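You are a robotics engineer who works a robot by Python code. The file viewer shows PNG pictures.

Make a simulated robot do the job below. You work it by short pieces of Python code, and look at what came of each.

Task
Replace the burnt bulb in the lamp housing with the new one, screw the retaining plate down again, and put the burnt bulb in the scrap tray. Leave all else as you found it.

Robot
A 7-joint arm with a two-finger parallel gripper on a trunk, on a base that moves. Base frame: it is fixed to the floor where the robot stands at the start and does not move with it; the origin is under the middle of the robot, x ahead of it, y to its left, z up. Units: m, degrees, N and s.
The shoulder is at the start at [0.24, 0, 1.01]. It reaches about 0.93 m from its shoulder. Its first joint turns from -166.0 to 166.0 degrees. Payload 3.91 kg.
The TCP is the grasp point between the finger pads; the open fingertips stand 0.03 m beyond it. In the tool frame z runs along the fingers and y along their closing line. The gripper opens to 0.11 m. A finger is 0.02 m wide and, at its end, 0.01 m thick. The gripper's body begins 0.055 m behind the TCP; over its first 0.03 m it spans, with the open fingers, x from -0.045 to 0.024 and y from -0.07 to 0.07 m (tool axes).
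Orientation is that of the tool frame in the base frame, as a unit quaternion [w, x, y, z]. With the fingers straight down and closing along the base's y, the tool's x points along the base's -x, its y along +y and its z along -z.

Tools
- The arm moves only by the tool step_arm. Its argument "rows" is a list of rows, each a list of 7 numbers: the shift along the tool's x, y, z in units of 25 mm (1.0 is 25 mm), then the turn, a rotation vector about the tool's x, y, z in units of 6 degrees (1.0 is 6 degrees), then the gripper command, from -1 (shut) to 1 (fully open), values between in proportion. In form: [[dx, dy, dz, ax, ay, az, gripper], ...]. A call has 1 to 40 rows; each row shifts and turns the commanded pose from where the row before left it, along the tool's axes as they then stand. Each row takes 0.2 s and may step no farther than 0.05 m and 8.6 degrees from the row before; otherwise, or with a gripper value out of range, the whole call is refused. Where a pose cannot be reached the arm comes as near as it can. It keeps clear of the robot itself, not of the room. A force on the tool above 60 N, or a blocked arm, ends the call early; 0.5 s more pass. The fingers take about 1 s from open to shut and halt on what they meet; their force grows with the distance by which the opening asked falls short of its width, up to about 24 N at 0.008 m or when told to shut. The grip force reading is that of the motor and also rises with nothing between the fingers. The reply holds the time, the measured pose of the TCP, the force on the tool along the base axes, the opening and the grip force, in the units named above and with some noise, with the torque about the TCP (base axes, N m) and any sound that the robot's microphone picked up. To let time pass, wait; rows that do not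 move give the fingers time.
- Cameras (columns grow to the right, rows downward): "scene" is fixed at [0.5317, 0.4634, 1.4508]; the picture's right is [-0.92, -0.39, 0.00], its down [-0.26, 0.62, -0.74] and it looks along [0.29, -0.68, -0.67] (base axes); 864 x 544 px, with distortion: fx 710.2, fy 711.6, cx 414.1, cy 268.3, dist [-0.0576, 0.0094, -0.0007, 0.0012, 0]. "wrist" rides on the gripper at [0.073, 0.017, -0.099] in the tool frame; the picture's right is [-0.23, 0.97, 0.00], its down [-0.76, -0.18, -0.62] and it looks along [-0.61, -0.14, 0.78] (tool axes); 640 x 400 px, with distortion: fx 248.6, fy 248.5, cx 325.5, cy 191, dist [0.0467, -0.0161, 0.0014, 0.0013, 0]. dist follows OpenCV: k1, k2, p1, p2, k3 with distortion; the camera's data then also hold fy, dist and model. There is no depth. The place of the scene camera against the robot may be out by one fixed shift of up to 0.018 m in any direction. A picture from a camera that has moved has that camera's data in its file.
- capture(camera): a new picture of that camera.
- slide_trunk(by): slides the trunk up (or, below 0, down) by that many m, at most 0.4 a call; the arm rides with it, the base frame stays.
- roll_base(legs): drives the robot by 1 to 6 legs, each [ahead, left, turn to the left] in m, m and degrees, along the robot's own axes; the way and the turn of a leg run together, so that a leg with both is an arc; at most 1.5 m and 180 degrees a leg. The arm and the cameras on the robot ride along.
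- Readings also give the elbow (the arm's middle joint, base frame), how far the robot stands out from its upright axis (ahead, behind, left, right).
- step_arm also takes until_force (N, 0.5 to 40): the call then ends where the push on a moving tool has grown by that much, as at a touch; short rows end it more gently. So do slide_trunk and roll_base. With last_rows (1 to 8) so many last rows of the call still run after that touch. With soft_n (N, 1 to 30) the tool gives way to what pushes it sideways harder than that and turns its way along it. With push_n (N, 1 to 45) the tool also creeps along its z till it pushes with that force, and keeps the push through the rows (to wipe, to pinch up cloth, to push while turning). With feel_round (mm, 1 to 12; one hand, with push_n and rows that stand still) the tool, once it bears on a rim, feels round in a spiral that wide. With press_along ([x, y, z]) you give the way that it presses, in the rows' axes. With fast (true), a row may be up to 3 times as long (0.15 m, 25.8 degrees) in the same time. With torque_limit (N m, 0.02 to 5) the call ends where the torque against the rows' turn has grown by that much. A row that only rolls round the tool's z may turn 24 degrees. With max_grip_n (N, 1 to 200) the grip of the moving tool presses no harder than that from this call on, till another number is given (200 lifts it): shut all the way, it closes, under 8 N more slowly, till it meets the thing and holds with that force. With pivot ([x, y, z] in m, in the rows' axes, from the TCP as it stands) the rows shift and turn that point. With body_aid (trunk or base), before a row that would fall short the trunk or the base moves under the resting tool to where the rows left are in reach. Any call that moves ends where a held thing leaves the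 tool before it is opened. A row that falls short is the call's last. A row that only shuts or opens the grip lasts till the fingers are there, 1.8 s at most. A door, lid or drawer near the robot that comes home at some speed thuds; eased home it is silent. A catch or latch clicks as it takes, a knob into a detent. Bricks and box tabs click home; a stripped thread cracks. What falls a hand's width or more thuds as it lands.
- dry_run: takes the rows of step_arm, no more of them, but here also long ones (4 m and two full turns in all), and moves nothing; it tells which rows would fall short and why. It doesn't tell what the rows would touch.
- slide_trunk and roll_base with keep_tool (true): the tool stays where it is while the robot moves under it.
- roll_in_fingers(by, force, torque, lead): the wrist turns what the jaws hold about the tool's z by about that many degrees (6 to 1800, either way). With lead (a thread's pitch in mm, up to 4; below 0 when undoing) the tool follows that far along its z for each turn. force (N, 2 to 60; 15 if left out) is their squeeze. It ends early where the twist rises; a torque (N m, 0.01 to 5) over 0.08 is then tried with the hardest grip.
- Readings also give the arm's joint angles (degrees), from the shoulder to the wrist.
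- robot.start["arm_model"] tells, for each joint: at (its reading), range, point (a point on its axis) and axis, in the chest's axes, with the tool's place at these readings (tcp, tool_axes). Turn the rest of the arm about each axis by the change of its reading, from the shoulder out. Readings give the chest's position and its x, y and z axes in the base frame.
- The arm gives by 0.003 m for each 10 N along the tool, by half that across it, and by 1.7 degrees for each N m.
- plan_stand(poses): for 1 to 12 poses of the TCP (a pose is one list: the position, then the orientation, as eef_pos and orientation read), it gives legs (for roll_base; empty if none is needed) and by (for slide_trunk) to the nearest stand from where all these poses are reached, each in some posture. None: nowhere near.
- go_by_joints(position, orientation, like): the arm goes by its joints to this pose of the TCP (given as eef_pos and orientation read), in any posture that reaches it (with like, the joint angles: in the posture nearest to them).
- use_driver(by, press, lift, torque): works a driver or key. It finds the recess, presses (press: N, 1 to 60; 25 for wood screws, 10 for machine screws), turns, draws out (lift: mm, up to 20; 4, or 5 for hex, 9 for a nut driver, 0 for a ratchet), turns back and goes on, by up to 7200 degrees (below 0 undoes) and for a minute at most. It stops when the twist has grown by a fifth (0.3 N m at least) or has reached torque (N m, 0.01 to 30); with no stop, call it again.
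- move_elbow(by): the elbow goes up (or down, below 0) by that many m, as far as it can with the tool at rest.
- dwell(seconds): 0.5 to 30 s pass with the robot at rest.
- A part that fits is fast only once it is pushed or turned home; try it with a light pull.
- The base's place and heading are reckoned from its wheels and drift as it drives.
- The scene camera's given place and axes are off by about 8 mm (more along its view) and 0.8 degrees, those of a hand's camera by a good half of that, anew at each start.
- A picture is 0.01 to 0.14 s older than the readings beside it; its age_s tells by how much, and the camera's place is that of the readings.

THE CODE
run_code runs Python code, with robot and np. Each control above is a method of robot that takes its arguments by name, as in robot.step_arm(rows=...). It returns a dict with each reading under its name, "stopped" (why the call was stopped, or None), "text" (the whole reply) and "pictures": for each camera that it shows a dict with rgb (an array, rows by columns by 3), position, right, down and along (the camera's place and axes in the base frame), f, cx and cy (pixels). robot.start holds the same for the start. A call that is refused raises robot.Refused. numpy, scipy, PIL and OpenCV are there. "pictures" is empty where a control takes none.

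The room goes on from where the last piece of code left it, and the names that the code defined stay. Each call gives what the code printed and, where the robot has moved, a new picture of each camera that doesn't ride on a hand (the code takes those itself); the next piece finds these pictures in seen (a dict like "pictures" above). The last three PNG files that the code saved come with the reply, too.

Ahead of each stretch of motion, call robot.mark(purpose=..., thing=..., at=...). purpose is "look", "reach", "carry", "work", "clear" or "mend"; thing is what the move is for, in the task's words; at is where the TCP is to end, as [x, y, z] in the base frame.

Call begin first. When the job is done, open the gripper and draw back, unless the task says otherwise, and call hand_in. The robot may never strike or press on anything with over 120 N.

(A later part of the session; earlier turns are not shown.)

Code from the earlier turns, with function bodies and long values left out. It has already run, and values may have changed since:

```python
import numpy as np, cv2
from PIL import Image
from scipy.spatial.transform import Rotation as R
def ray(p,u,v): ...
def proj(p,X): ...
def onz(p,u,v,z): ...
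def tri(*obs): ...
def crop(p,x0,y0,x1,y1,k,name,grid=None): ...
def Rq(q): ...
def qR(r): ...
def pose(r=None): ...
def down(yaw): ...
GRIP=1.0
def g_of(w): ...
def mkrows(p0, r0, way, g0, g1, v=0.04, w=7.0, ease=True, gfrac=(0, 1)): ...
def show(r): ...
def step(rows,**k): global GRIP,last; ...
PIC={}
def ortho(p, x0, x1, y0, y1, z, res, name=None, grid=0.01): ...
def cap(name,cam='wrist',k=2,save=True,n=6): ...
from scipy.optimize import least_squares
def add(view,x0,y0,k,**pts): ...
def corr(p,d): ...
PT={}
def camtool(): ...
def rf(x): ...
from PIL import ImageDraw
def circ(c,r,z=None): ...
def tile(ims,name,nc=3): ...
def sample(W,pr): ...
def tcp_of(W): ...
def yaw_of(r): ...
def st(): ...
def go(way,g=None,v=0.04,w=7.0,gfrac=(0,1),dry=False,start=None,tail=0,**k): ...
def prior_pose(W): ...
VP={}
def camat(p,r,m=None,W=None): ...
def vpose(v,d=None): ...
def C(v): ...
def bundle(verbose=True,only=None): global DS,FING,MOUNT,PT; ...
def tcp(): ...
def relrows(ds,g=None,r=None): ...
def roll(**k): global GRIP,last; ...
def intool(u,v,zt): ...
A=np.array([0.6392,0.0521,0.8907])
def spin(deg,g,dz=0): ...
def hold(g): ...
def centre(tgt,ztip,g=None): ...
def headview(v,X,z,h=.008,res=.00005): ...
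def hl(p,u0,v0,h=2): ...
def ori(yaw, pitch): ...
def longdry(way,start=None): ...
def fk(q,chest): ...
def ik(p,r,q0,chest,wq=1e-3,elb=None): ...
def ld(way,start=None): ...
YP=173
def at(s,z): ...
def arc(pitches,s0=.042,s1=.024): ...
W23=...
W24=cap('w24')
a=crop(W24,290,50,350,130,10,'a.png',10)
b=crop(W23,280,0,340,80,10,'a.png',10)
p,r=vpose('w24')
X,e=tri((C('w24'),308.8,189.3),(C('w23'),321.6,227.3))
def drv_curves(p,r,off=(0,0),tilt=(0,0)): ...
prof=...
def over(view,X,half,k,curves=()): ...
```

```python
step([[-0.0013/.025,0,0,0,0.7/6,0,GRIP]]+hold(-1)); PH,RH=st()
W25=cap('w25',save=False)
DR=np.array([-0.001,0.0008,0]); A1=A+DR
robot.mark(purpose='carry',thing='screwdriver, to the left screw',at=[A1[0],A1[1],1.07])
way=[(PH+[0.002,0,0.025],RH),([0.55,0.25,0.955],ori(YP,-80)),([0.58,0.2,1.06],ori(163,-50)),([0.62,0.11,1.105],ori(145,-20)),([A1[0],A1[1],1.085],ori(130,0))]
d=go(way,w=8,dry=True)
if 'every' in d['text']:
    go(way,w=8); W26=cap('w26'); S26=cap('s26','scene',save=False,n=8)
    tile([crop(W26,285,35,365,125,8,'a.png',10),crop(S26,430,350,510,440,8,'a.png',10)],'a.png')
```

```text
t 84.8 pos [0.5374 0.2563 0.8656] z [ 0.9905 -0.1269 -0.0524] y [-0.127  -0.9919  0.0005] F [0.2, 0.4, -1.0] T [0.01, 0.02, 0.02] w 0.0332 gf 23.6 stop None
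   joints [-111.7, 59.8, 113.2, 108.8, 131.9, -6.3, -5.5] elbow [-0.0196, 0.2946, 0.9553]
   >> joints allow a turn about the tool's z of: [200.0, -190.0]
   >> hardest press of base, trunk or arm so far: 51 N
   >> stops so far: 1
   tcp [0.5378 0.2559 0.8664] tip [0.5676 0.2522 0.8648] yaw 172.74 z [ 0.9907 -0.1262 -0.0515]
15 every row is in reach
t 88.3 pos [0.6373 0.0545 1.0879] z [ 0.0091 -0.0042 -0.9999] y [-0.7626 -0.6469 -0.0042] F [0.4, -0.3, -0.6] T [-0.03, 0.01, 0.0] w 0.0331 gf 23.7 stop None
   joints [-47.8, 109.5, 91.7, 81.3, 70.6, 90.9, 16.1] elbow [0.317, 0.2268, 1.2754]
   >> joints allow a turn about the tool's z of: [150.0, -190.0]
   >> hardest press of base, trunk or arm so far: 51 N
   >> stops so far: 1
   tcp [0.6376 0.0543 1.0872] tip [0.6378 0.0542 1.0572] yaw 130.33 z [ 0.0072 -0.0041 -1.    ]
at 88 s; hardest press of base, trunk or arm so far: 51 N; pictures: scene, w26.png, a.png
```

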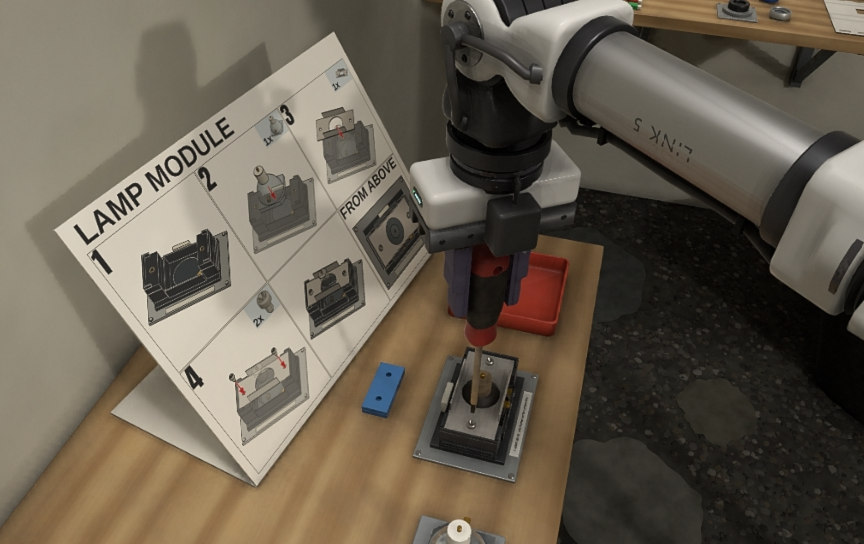

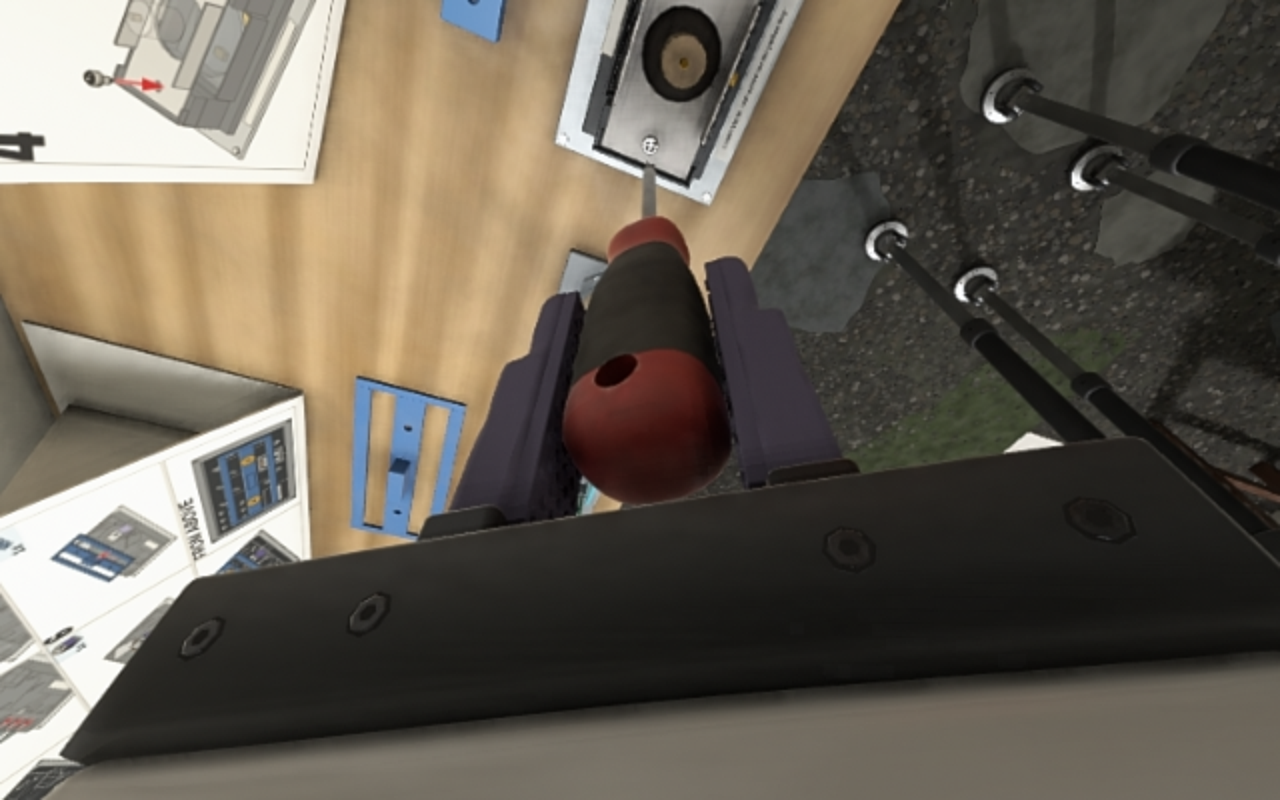

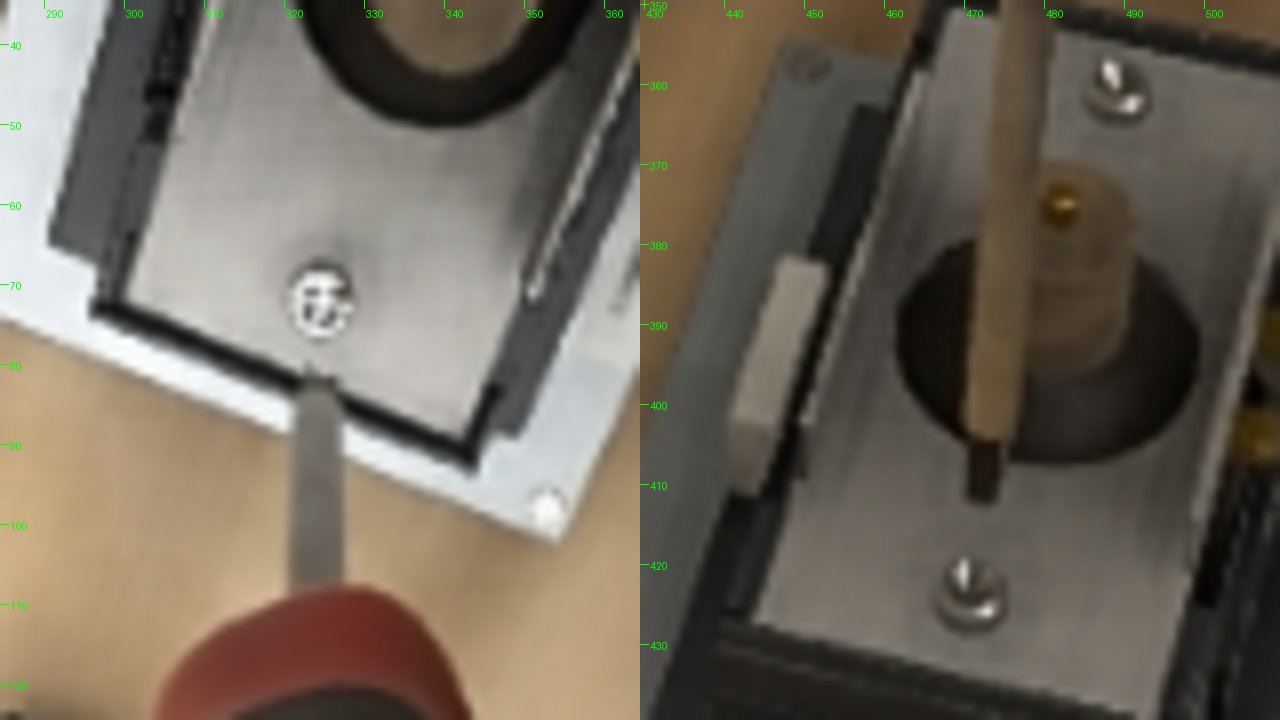

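```python
def pnp(v,obs,sp=.003,sr=.002):
    p,r=prior_pose(PIC[v]); X=np.array([PT[n] if isinstance(n,str) else n for n,_ in obs]); uv=np.array([a for _,a in obs])
    f=lambda d: np.r_[(proj(camat(p+d[:3],R.from_rotvec(d[3:])*r),X)-uv).ravel(),d[:2]/sp*.35,d[2]/.0005*.35,d[3:]/sr*.35]
    s=least_squares(f,np.zeros(6),x_scale=.001,loss='soft_l1',f_scale=.6); VP[v]=s.x
    print('pnp',s.x,'res',s.fun[:2*len(obs)].round(1)); return s.x
pnp('w26',[('sA',(324.3,71.9)),('pin',(341.3,30.8)),('c1',(353,98)),('c2',(281.4,68.5)),('r1',(343.7,93.5)),('r2',(295.5,74)),('k1',(354,102.5)),('k2',(277.3,71.3))])
X,e=tri((C('w26'),324.3,80.8),(C('s26'),472.4,411.5)); p,r=vpose('w26'); print('tip',X,e,'in tool',r.inv().apply(X-p),'to screw',PT['sA']-X)
X2,e=tri((C('w26'),324.2,84.3),(C('s26'),473.2,403)); print('shank end',X2,e,r.inv().apply(X2-p))
print('collar',proj(C('s26'),[p+r.apply([0,0,z]) for z in (.072,.156,.172)]))
crop(S26,440,270,520,430,7,'a.png',10)
```

```text
pnp [-0.0011  0.0011  0.0001 -0.0007 -0.0014 -0.0002] res [ 0.4  0.3  0.   0.3 -0.3 -0.3 -0.3  0.1  0.2  0.1  0.1  0.   0.5 -0.3 -0.8 -0.4]
tip [0.6377 0.0547 0.913 ] [0.0001, 0.0001] in tool [-0.0003  0.0001  0.1744] to screw [ 0.0012 -0.0027 -0.0221]
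shank end [0.6377 0.0545 0.9258] [0.0002, 0.0002] [-0.0001  0.0002  0.1615]
collar [[478.4776 338.1447]
 [473.088  399.3174]
 [472.1622 409.7711]]
at 88 s; hardest press of base, trunk or arm so far: 51 N; pictures: a.png
```

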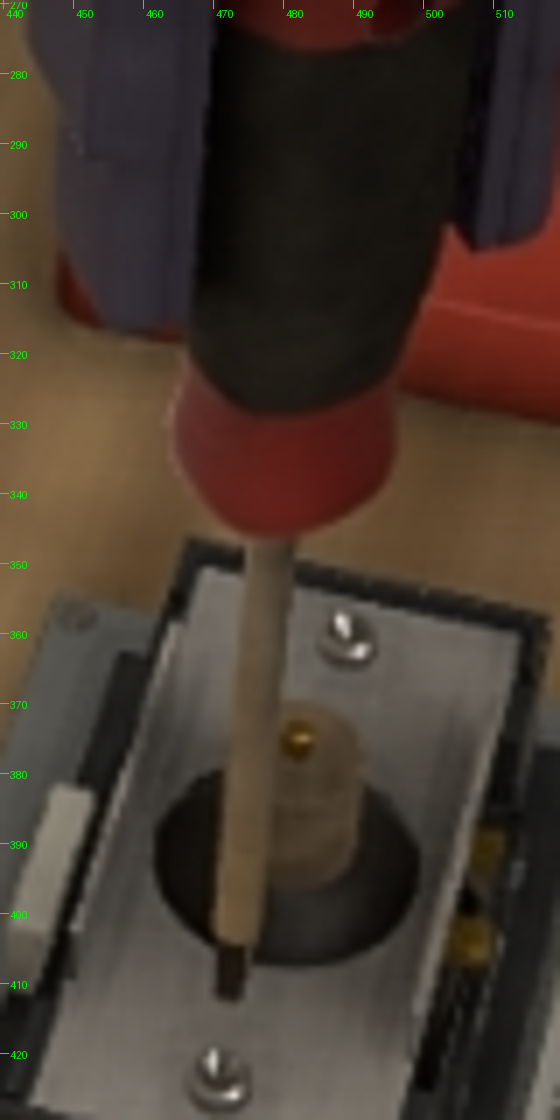

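```python
TIP=np.array([-0.0003,0.0001,0.1744])
def tipmove(dtip,rnew=None,n=2,**k):
    p,r=tcp(); rnew=rnew or down(yaw_of(r)); t=p+r.apply(TIP)+dtip
    return go([(t-rnew.apply(TIP),rnew)],v=max(np.linalg.norm(dtip)/n,.002),**k)
p0,r0=tcp(); t0=p0+r0.apply(TIP)
last=robot.move_elbow(by=-0.07); show(last); p,r=st()
tipmove(t0+[0.0012,-0.0027,-0.016]-(p+r.apply(TIP)),down(130))
W27=cap('w27',save=False); S27=cap('s27','scene',save=False,n=8)
tile([crop(W27,305,60,345,100,16,'a.png',5),crop(S27,451,397,491,437,16,'a.png',5)],'a.png')
```

```text
t 89.4 pos [0.6377 0.054  1.0875] z [ 0.0028 -0.0035 -1.    ] y [-0.7626 -0.6469  0.0001] F [0.2, -0.6, -1.4] T [0.01, -0.01, -0.01] w 0.0331 gf 24.3 stop None
   joints [-46.6, 98.0, 78.4, 81.1, 83.8, 102.2, 13.6] elbow [0.3315, 0.2365, 1.2096]
   >> hardest press of base, trunk or arm so far: 51 N
   >> stops so far: 1
   tcp [0.6385 0.0536 1.0868] tip [0.6386 0.0535 1.0568] yaw 130.31 z [ 0.0037 -0.0038 -1.    ]
t 90.6 pos [0.6399 0.0527 1.0711] z [-0.0007 -0.0063 -1.    ] y [-0.7626 -0.6468  0.0046] F [-1.2, 1.0, -1.5] T [0.0, 0.04, 0.02] w 0.0331 gf 24.0 stop None
   joints [-46.8, 98.8, 82.0, 81.3, 82.1, 99.1, 13.8] elbow [0.3338, 0.2319, 1.2149]
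   >> joints allow a turn about the tool's z of: [150.0, -190.0]
   >> hardest press of base, trunk or arm so far: 51 N
   >> stops so far: 1
   tcp [0.6405 0.0525 1.0703] tip [0.6404 0.0523 1.0403] yaw 130.33 z [-0.0014 -0.0069 -1.    ]
at 91 s; hardest press of base, trunk or arm so far: 51 N; pictures: scene, a.png
```

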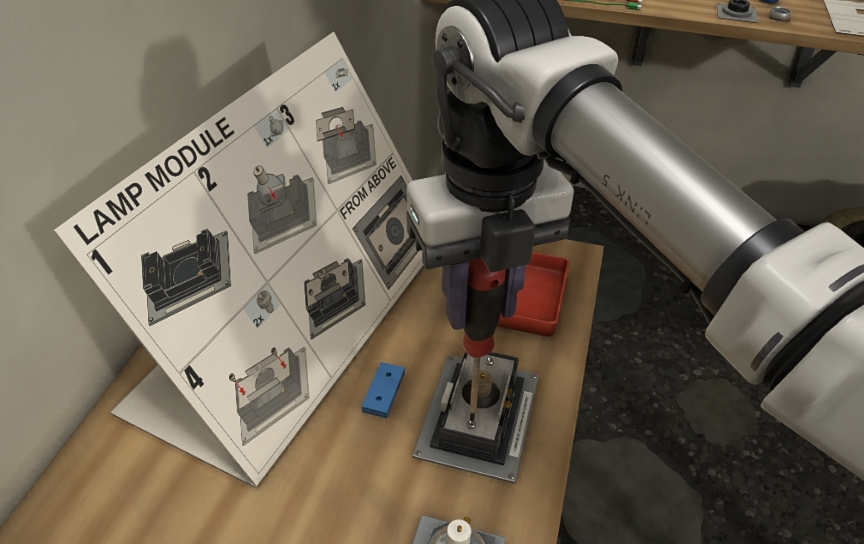

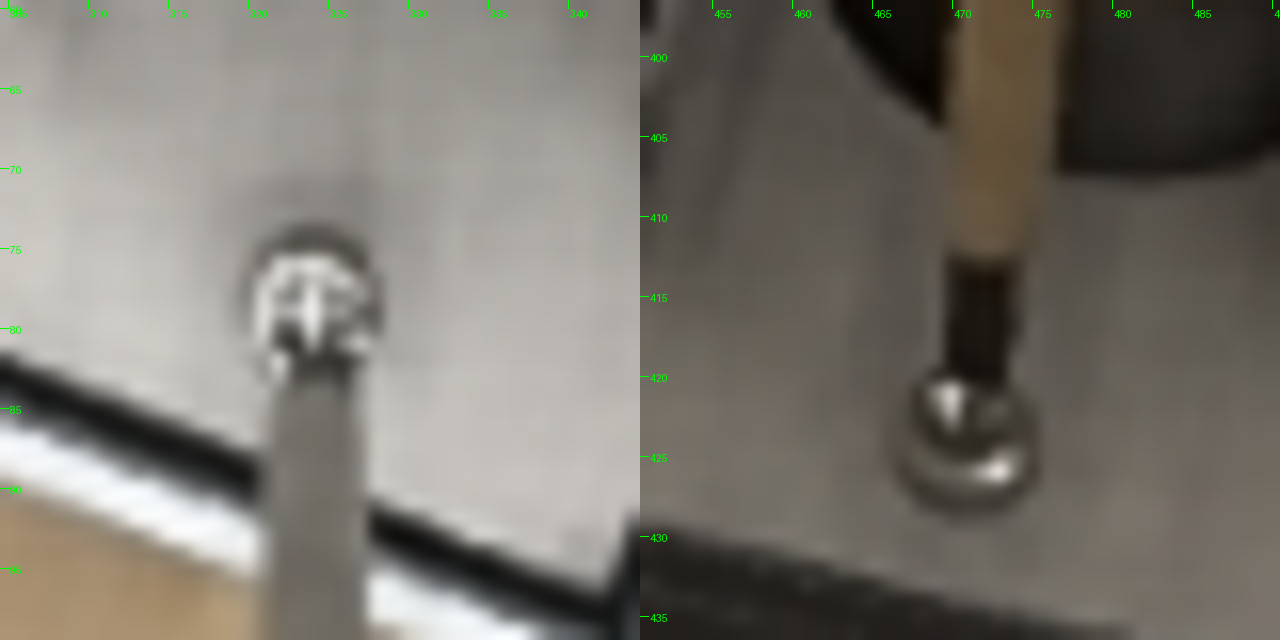

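```python
robot.mark(purpose='work',thing='left screw, undo with the screwdriver',at=[0.640,0.0525,1.063])
last=robot.use_driver(by=-720,press=10,lift=4); show(last); st()
W28=cap('w28',save=False); S28=cap('s28','scene',save=False,n=8)
tile([crop(W28,305,60,345,100,16,'a.png',5),crop(S28,451,397,491,437,16,'a.png',5)],'a.png')
```

```text
t 145.2 pos [0.6402 0.0522 1.0654] z [-0.0039 -0.0139 -0.9999] y [-0.989   0.148   0.0018] F [0.5, -0.2, -1.2] T [0.01, -0.02, 0.04] w 0.0331 gf 23.7 stop None
   joints [-47.2, 100.1, 84.5, 81.7, 80.0, 96.6, 62.8] elbow [0.3288, 0.2356, 1.2212]
   >> hardest press of base, trunk or arm so far: 51 N
   >> stops so far: 1
   >> turned: -719.0
   tcp [0.6403 0.0523 1.065 ] tip [0.6402 0.0518 1.035 ] yaw 81.50 z [-0.0033 -0.0138 -0.9999]
at 145 s; hardest press of base, trunk or arm so far: 51 N; pictures: scene, a.png
```

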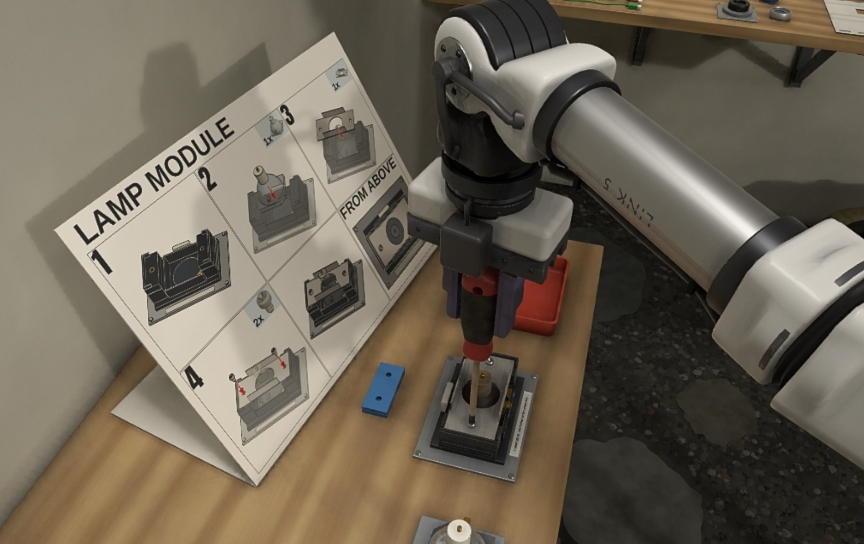

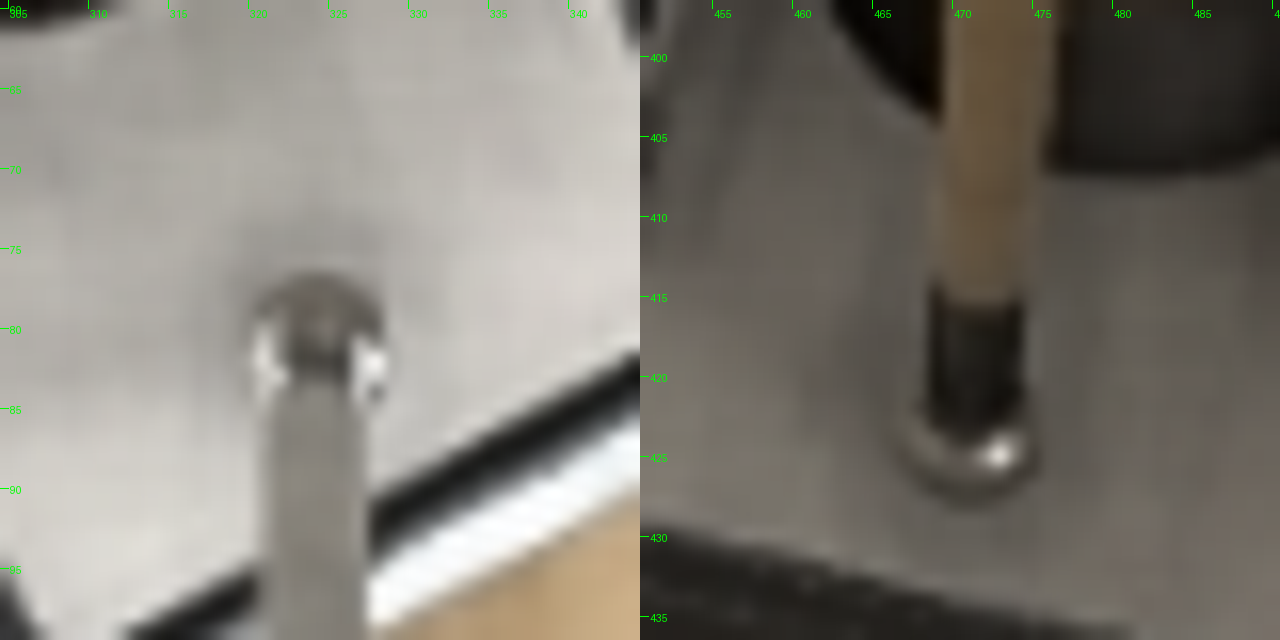

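```python
def hl2(p,u0,v0,h=3):
    g=p['rgb'].astype(float).sum(2)[v0-h:v0+h+1,u0-h:u0+h+1]; g=np.clip(g-(0.25*g.max()+0.75*np.median(g)),0,None)
    yy,xx=np.mgrid[-h:h+1,-h:h+1]; return round(u0+(g*xx).sum()/g.sum(),2),round(v0+(g*yy).sum()/g.sum(),2)
print(hl2(PIC['s26'],473,426,2),hl2(S28,473,425,2),proj(C('s0'),[PT['sA'],PT['sA']+[0,0,.001]]))
step([[0,0,.001/.025,0,0,0,-1]]*6,until_force=4); st()
step([[0,0,0,0,0,-2,-1]]*15,torque_limit=0.05); st()
S29=cap('s29','scene',save=False,n=8); print(hl2(S29,473,425,2)); crop(S29,451,397,491,437,16,'a.png',5)
```

```text
(np.float64(472.69), np.float64(425.89)) (np.float64(472.89), np.float64(424.85)) [[470.9128 422.9728]
 [470.9605 422.3539]]
t 146.7 pos [0.6401 0.0515 1.0643] z [-0.0039 -0.0139 -0.9999] y [-0.989   0.148   0.0018] F [0.1, 0.2, 0.4] T [-0.02, -0.01, 0.0] w 0.0331 gf 24.1 stop stopped in row 5: the force on the tool changed by as much as was asked; the commanded pose now lies on the row's line, as far along as the tool got
   joints [-47.3, 102.2, 86.8, 81.5, 77.6, 94.6, 63.3] elbow [0.327, 0.231, 1.2312]
   >> joints allow a turn about the tool's z of: [110.0, -240.0]
   >> hardest press of base, trunk or arm so far: 51 N
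   >> stops so far: 1
   >> stopped in row 5: the force on the tool changed by as much as was asked; the commanded pose now lies on the row's line, as far along as the tool got
   tcp [0.6404 0.0521 1.0635] tip [0.6403 0.0517 1.0335] yaw 81.50 z [-0.0045 -0.0131 -0.9999]
t 150.1 pos [0.6395 0.0512 1.0646] z [-0.005  -0.0096 -0.9999] y [ 0.9892 -0.1467 -0.0035] F [0.7, 1.1, 0.5] T [0.05, -0.03, -0.04] w 0.0331 gf 23.7 stop None
   joints [-46.9, 111.1, 97.3, 81.5, 67.4, 86.3, -114.2] elbow [0.3175, 0.2218, 1.2764]
   >> joints allow a turn about the tool's z of: [290.0, -60.0]
   >> hardest press of base, trunk or arm so far: 51 N
   >> stops so far: 1
   tcp [0.64   0.0515 1.0644] tip [0.6398 0.0512 1.0344] yaw -98.48 z [-0.0051 -0.0095 -0.9999]
(np.float64(472.76), np.float64(424.84))
at 150 s; hardest press of base, trunk or arm so far: 51 N; pictures: scene, a.png
```

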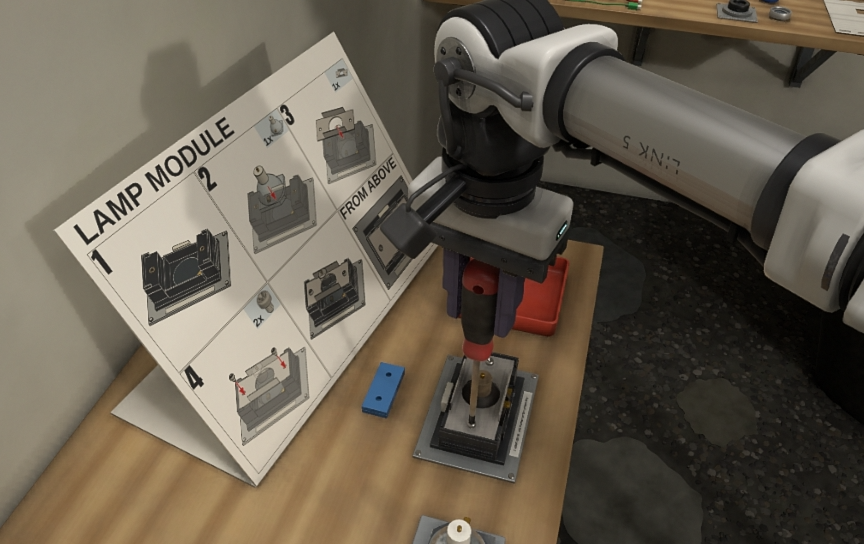

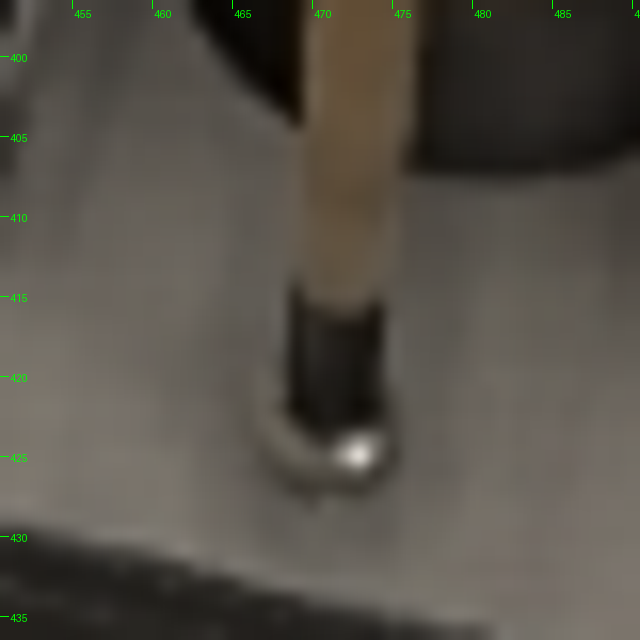

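```python
def zrow(mm,n=1,g=-1): return [[0,0,mm/1000/.025/n,0,0,0,g]]*n
def quiet(rows,**k):
    global last,GRIP
    last=robot.step_arm(rows=rows,**k); GRIP=rows[-1][6]; p,r=tcp()
    ex=[l for l in last['text'].split('\n') if any(w in l for w in ('sound','lean','reach','slip','left the','block','click','crack'))]
    print('t',last['time_s'],'tcp',p,'yaw %.0f'%(yaw_of(r)%360),'F',last['ft_force'],'Tz',last['wrist_torque'][2],'w',last['width'],last['gripper_force'],'j2',last['joint angles'][1],(last['stopped'] or '')[:60],ex); return p,r
def drv_stroke(back,turn,**k):
    quiet(zrow(-5)+spin(back,-1)+zrow(2.5))
    p,r=quiet(zrow(6,6),until_force=4)
    print('      tip',p+r.apply(TIP))
    return quiet(zrow(1.2)+spin(turn,-1),**k)
drv_stroke(180,-180)
S30=cap('s30','scene',save=False,n=8); print(hl2(S30,473,424,2)); a=crop(S30,451,397,491,437,16,'a.png',5)
```

```text
t 152.4 tcp [0.6405 0.0506 1.0664] yaw 82 F [0.5, 0.6, 1.3] Tz 0.02 w 0.0331 24.5 j2 100.3  []
t 153.7 tcp [0.6397 0.0519 1.0675] yaw 82 F [0.4, -0.5, 1.6] Tz -0.01 w 0.0331 24.0 j2 100.3 stopped in row 4: the force on the tool changed by as much a []
      tip [0.6389 0.0506 0.8931]
t 156.1 tcp [0.6401 0.0532 1.065 ] yaw 261 F [0.8, -1.0, -1.4] Tz -0.02 w 0.0331 24.1 j2 110.4  []
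(np.float64(472.78), np.float64(424.85))
at 156 s; hardest press of base, trunk or arm so far: 51 N; pictures: scene, a.png
```

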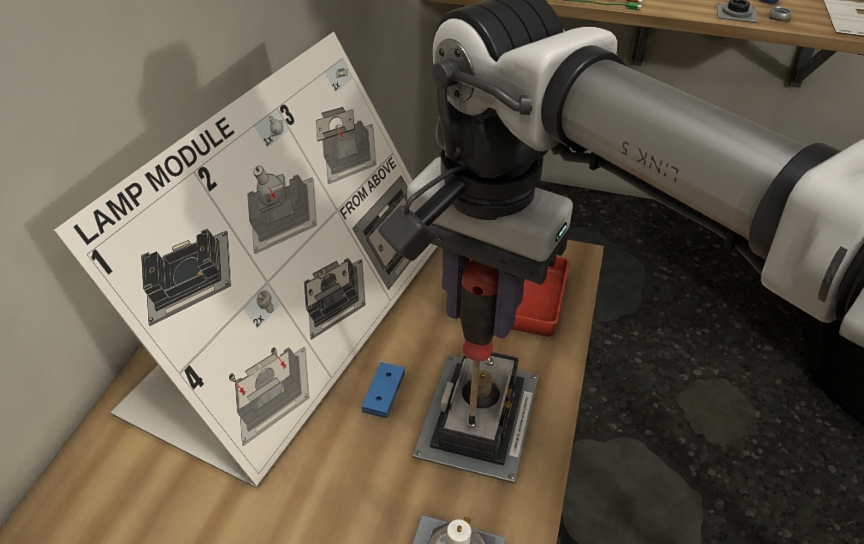

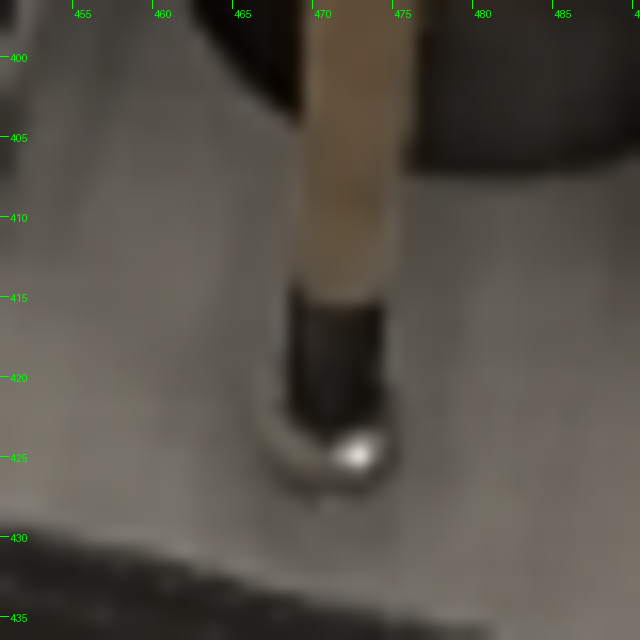

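```python
def enh(v,x0,y0,x1,y1,k=22,lo=30,hi=160):
    a=PIC[v]['rgb'][y0:y1,x0:x1].astype(float).mean(2); a=np.clip((a-lo)/(hi-lo),0,1)*255
    im=Image.fromarray(a.astype('u1')).resize(((x1-x0)*k,(y1-y0)*k),Image.NEAREST).convert('RGB'); ImageDraw.Draw(im).text((3,3),v,fill='lime'); return im
tile([enh(v,463,416,480,433) for v in ('s26','s27','s28','s29','s30')],'a.png',5)
for v in ('s27','s28','s29','s30'):
    print(v); print(PIC[v]['rgb'][422:431,467:477].mean(2).round(0).astype(int))
```

```text
s27
[[ 74  52  91 171  55  67  81  62  73  90]
 [ 74  52  48 100  50  64  63  59  64  92]
 [ 77  67  43  45  43  41  51  64  65  91]
 [ 74  84  74  58  51  64 125 104  71  91]
 [ 63  75  91  92 107 162 214 108  63  94]
 [ 75  55  63  74  81  85  85  59  76  98]
 [100  71  58  57  60  60  59  78 100 102]
 [101  97  90  78  79  82  86  96 101 103]
 [ 99  97  97 100 101 101  96  97  98 103]]
s28
[[ 84  63  32  24  29  22  18  38  69  83]
 [ 88  85  43  35  32  30  42  58  69  83]
 [ 83  97  89  58  47  68 128 105  73  82]
 [ 73  86  96  84  88 137 210 117  64  82]
 [ 78  68  73  79  84  92 100  64  62  85]
 [ 90  75  59  61  65  63  59  68  87  92]
 [ 93  92  85  70  67  69  77  87  90  94]
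 [ 93  95  92  93  93  92  89  91  91  97]
 [ 96  95  93  94  94  93  89  91  91  97]]
s29
[[ 92  71  19  19  27  22  13  26  64  87]
 [ 93  91  52  24  27  30  35  47  64  85]
 [ 83  96  91  59  49  90 134 103  68  86]
 [ 74  82  94  90  89 148 213 105  60  87]
 [ 76  66  70  76  76  83  97  58  70  91]
 [ 84  73  57  59  64  60  58  69  86  96]
 [ 90  87  83  73  92  85  81  87  91  98]
 [ 90  90  92  93  94  91  91  90  92 100]
 [ 93  91  94  97  95  93  92  90  93 102]]
s30
[[ 92  70  27  21  28  22  18  30  63  85]
 [ 92  90  51  28  24  26  38  48  63  84]
 [ 83  96  91  66  44  84 129 102  68  85]
 [ 74  80  93  90  89 149 214 105  60  85]
 [ 76  64  70  74  75  83  96  59  69  89]
 [ 84  71  57  58  63  59  57  69  86  94]
 [ 88  86  82  73  91  85  80  87  90  97]
 [ 88  87  90  91  91  90  91  89  91  99]
 [ 92  90  91  95  93  92  90  89  93 101]]
at 156 s; hardest press of base, trunk or arm so far: 51 N; pictures: a.png
```

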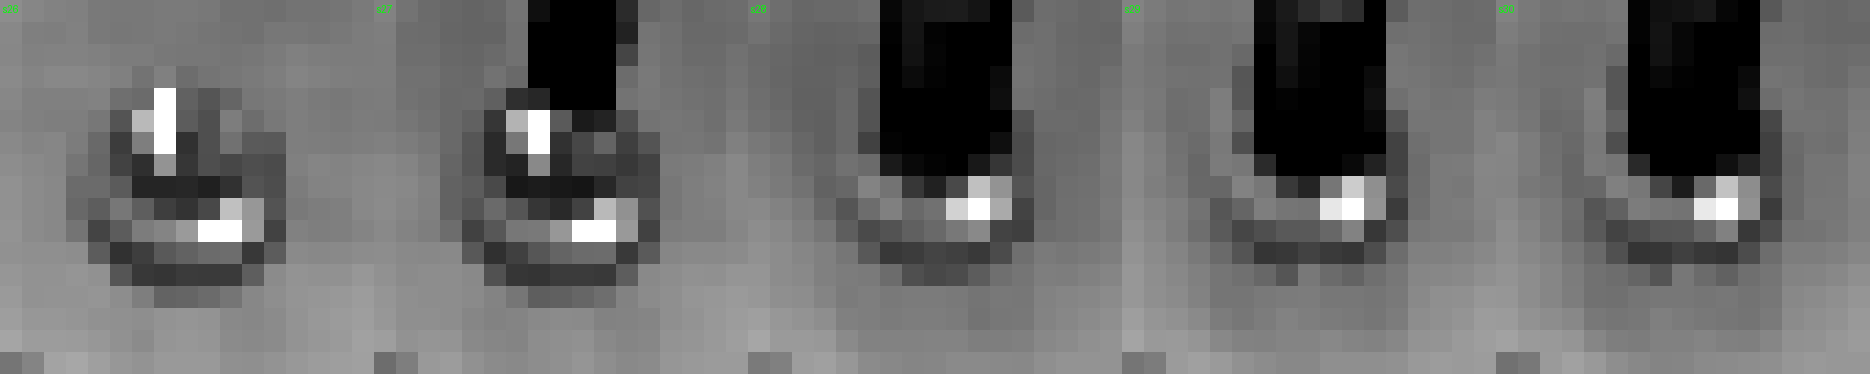

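```python
quiet(zrow(-4.5)+spin(180,-1))
p,r=quiet(zrow(8,8),until_force=4); print('tip',p+r.apply(TIP))
p,r=quiet(hold(-1)*3,push_n=10); print('tip',p+r.apply(TIP))
p,r=quiet([[0,0,0,0,0,-2,-1]]*15,torque_limit=0.06); print('tip',p+r.apply(TIP))
S31=cap('s31','scene',save=False,n=8); print(hl2(S31,473,424,2))
tile([enh(v,463,416,480,433) for v in ('s28','s29','s30','s31')],'a.png',5)
```

```text
t 158.5 tcp [0.6413 0.0504 1.0697] yaw 82 F [0.5, -0.2, -0.7] Tz -0.02 w 0.0331 23.8 j2 100.9  []
t 160.1 tcp [0.6406 0.0508 1.0673] yaw 82 F [0.1, 0.9, 0.4] Tz -0.01 w 0.0331 24.4 j2 100.7 stopped in row 5: the force on the tool changed by as much a []
tip [0.6395 0.0497 0.8929]
t 161.0 tcp [0.6407 0.0512 1.0679] yaw 82 F [0.4, -0.6, 8.8] Tz 0.0 w 0.0331 23.8 j2 100.6  []
tip [0.6394 0.0496 0.8935]
t 164.4 tcp [0.6408 0.0513 1.0677] yaw 262 F [0.0, 0.3, 11.2] Tz -0.03 w 0.0329 23.9 j2 111.2  []
tip [0.64   0.0509 0.8933]
(np.float64(472.7), np.float64(424.47))
at 164 s; hardest press of base, trunk or arm so far: 51 N; pictures: scene, a.png
```

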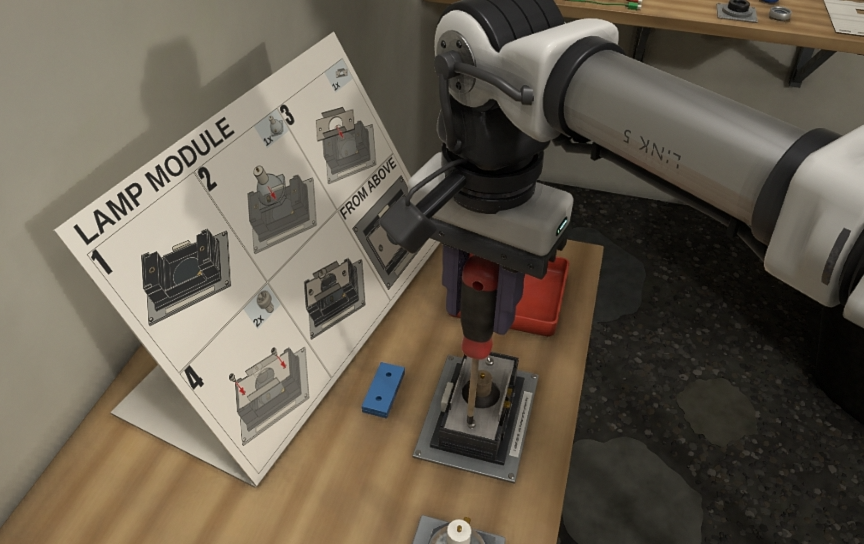

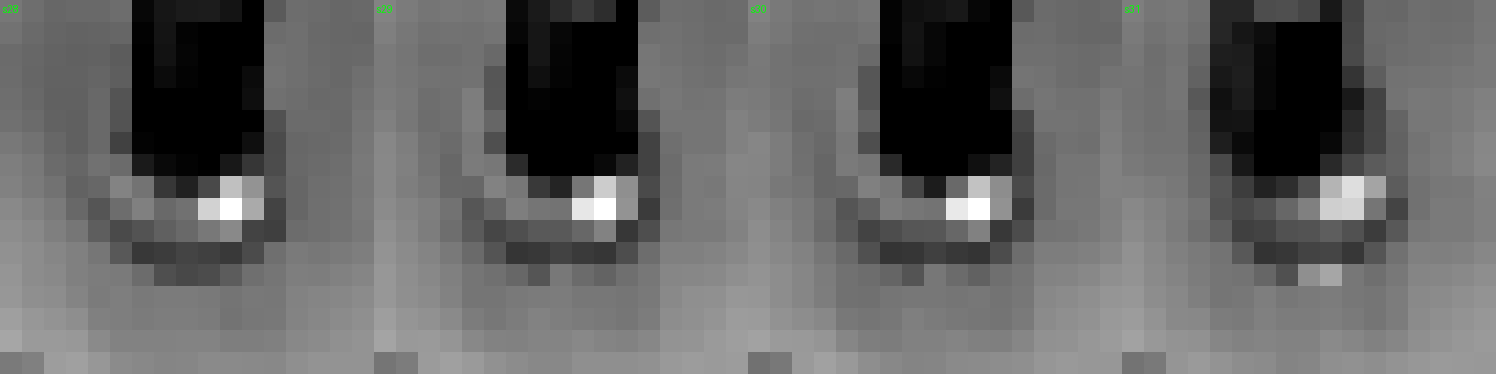

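```python
B1=PT['sB']+[0.0013,-0.0007,0]
robot.mark(purpose='carry',thing='screwdriver, to the right screw',at=[B1[0],B1[1],1.071])
quiet(zrow(-8))
p,r=tcp()
def tp(t,yaw): rr=down(yaw); return (np.array(t)-rr.apply(TIP),rr)
way=[tp([0.641,0.045,0.932],235),tp([0.648,-0.022,0.932],165),tp([B1[0],B1[1],0.915],140),tp([B1[0],B1[1],0.899],130)]
go(way,w=8.2,v=.025)
W32=cap('w32',save=False); S32=cap('s32','scene',save=False,n=8)
tile([crop(W32,305,60,345,100,16,'a.png',5),crop(S32,469,335,509,375,16,'a.png',5)],'a.png')
print(proj(C('s0'),PT['sB']))
```

```text
t 165.1 tcp [0.6412 0.0501 1.069 ] yaw 262 F [1.3, -0.7, -1.3] Tz -0.02 w 0.0329 24.5 j2 111.3  []
t 169.1 pos [ 0.6488 -0.0322  1.0738] z [ 0.0035  0.0028 -1.    ] y [-0.7666 -0.6421 -0.0045] F [0.2, -0.4, -0.8] T [0.01, 0.0, 0.02] w 0.0329 gf 23.9 stop None
   joints [-37.9, 103.7, 87.4, 79.7, 77.1, 94.8, 7.3] elbow [0.3638, 0.1854, 1.2395]
   >> joints allow a turn about the tool's z of: [160.0, -180.0]
   >> hardest press of base, trunk or arm so far: 51 N
   >> stops so far: 1
   tcp [ 0.6488 -0.0333  1.0738] tip [ 0.649  -0.0332  1.0438] yaw 129.89 z [ 0.0045  0.0013 -1.    ]
[[489.2175 360.1349]]
at 169 s; hardest press of base, trunk or arm so far: 51 N; pictures: scene, a.png
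```

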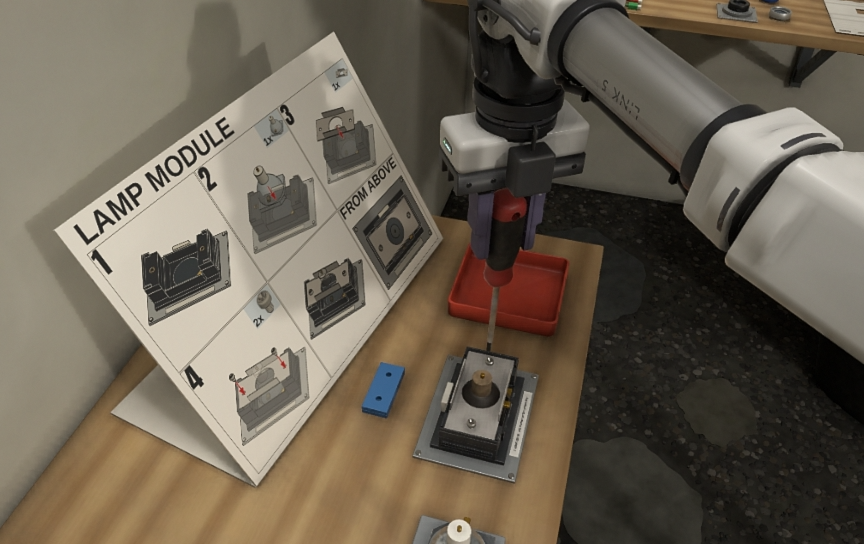

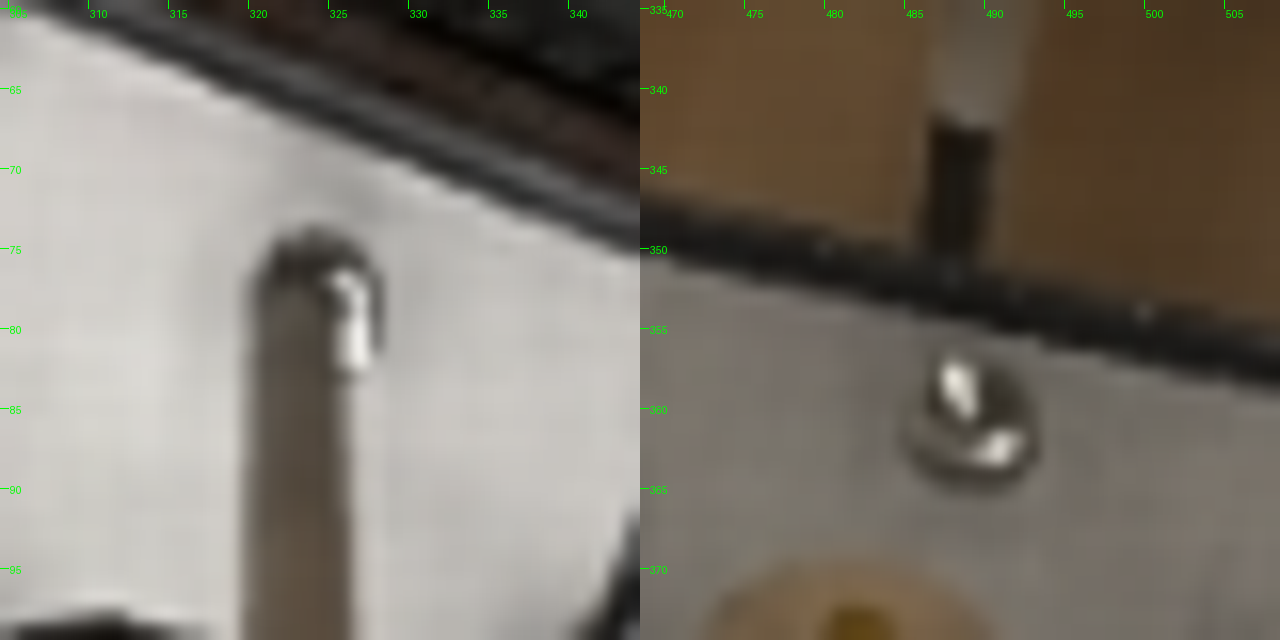

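```python
tile([crop(PIC[v],265,60,385,260,4,'a.png',20) for v in ('w26','w28','w32')],'a.png')
crop(W32,240,20,400,160,8,'b.png',10)
tile([crop(S32,470,250,530,375,8,'c.png',10),crop(S32,451,397,511,437,8,'c.png',10)],'c.png')
```

```text
at 169 s; hardest press of base, trunk or arm so far: 51 N; pictures: a.png, b.png, c.png
```

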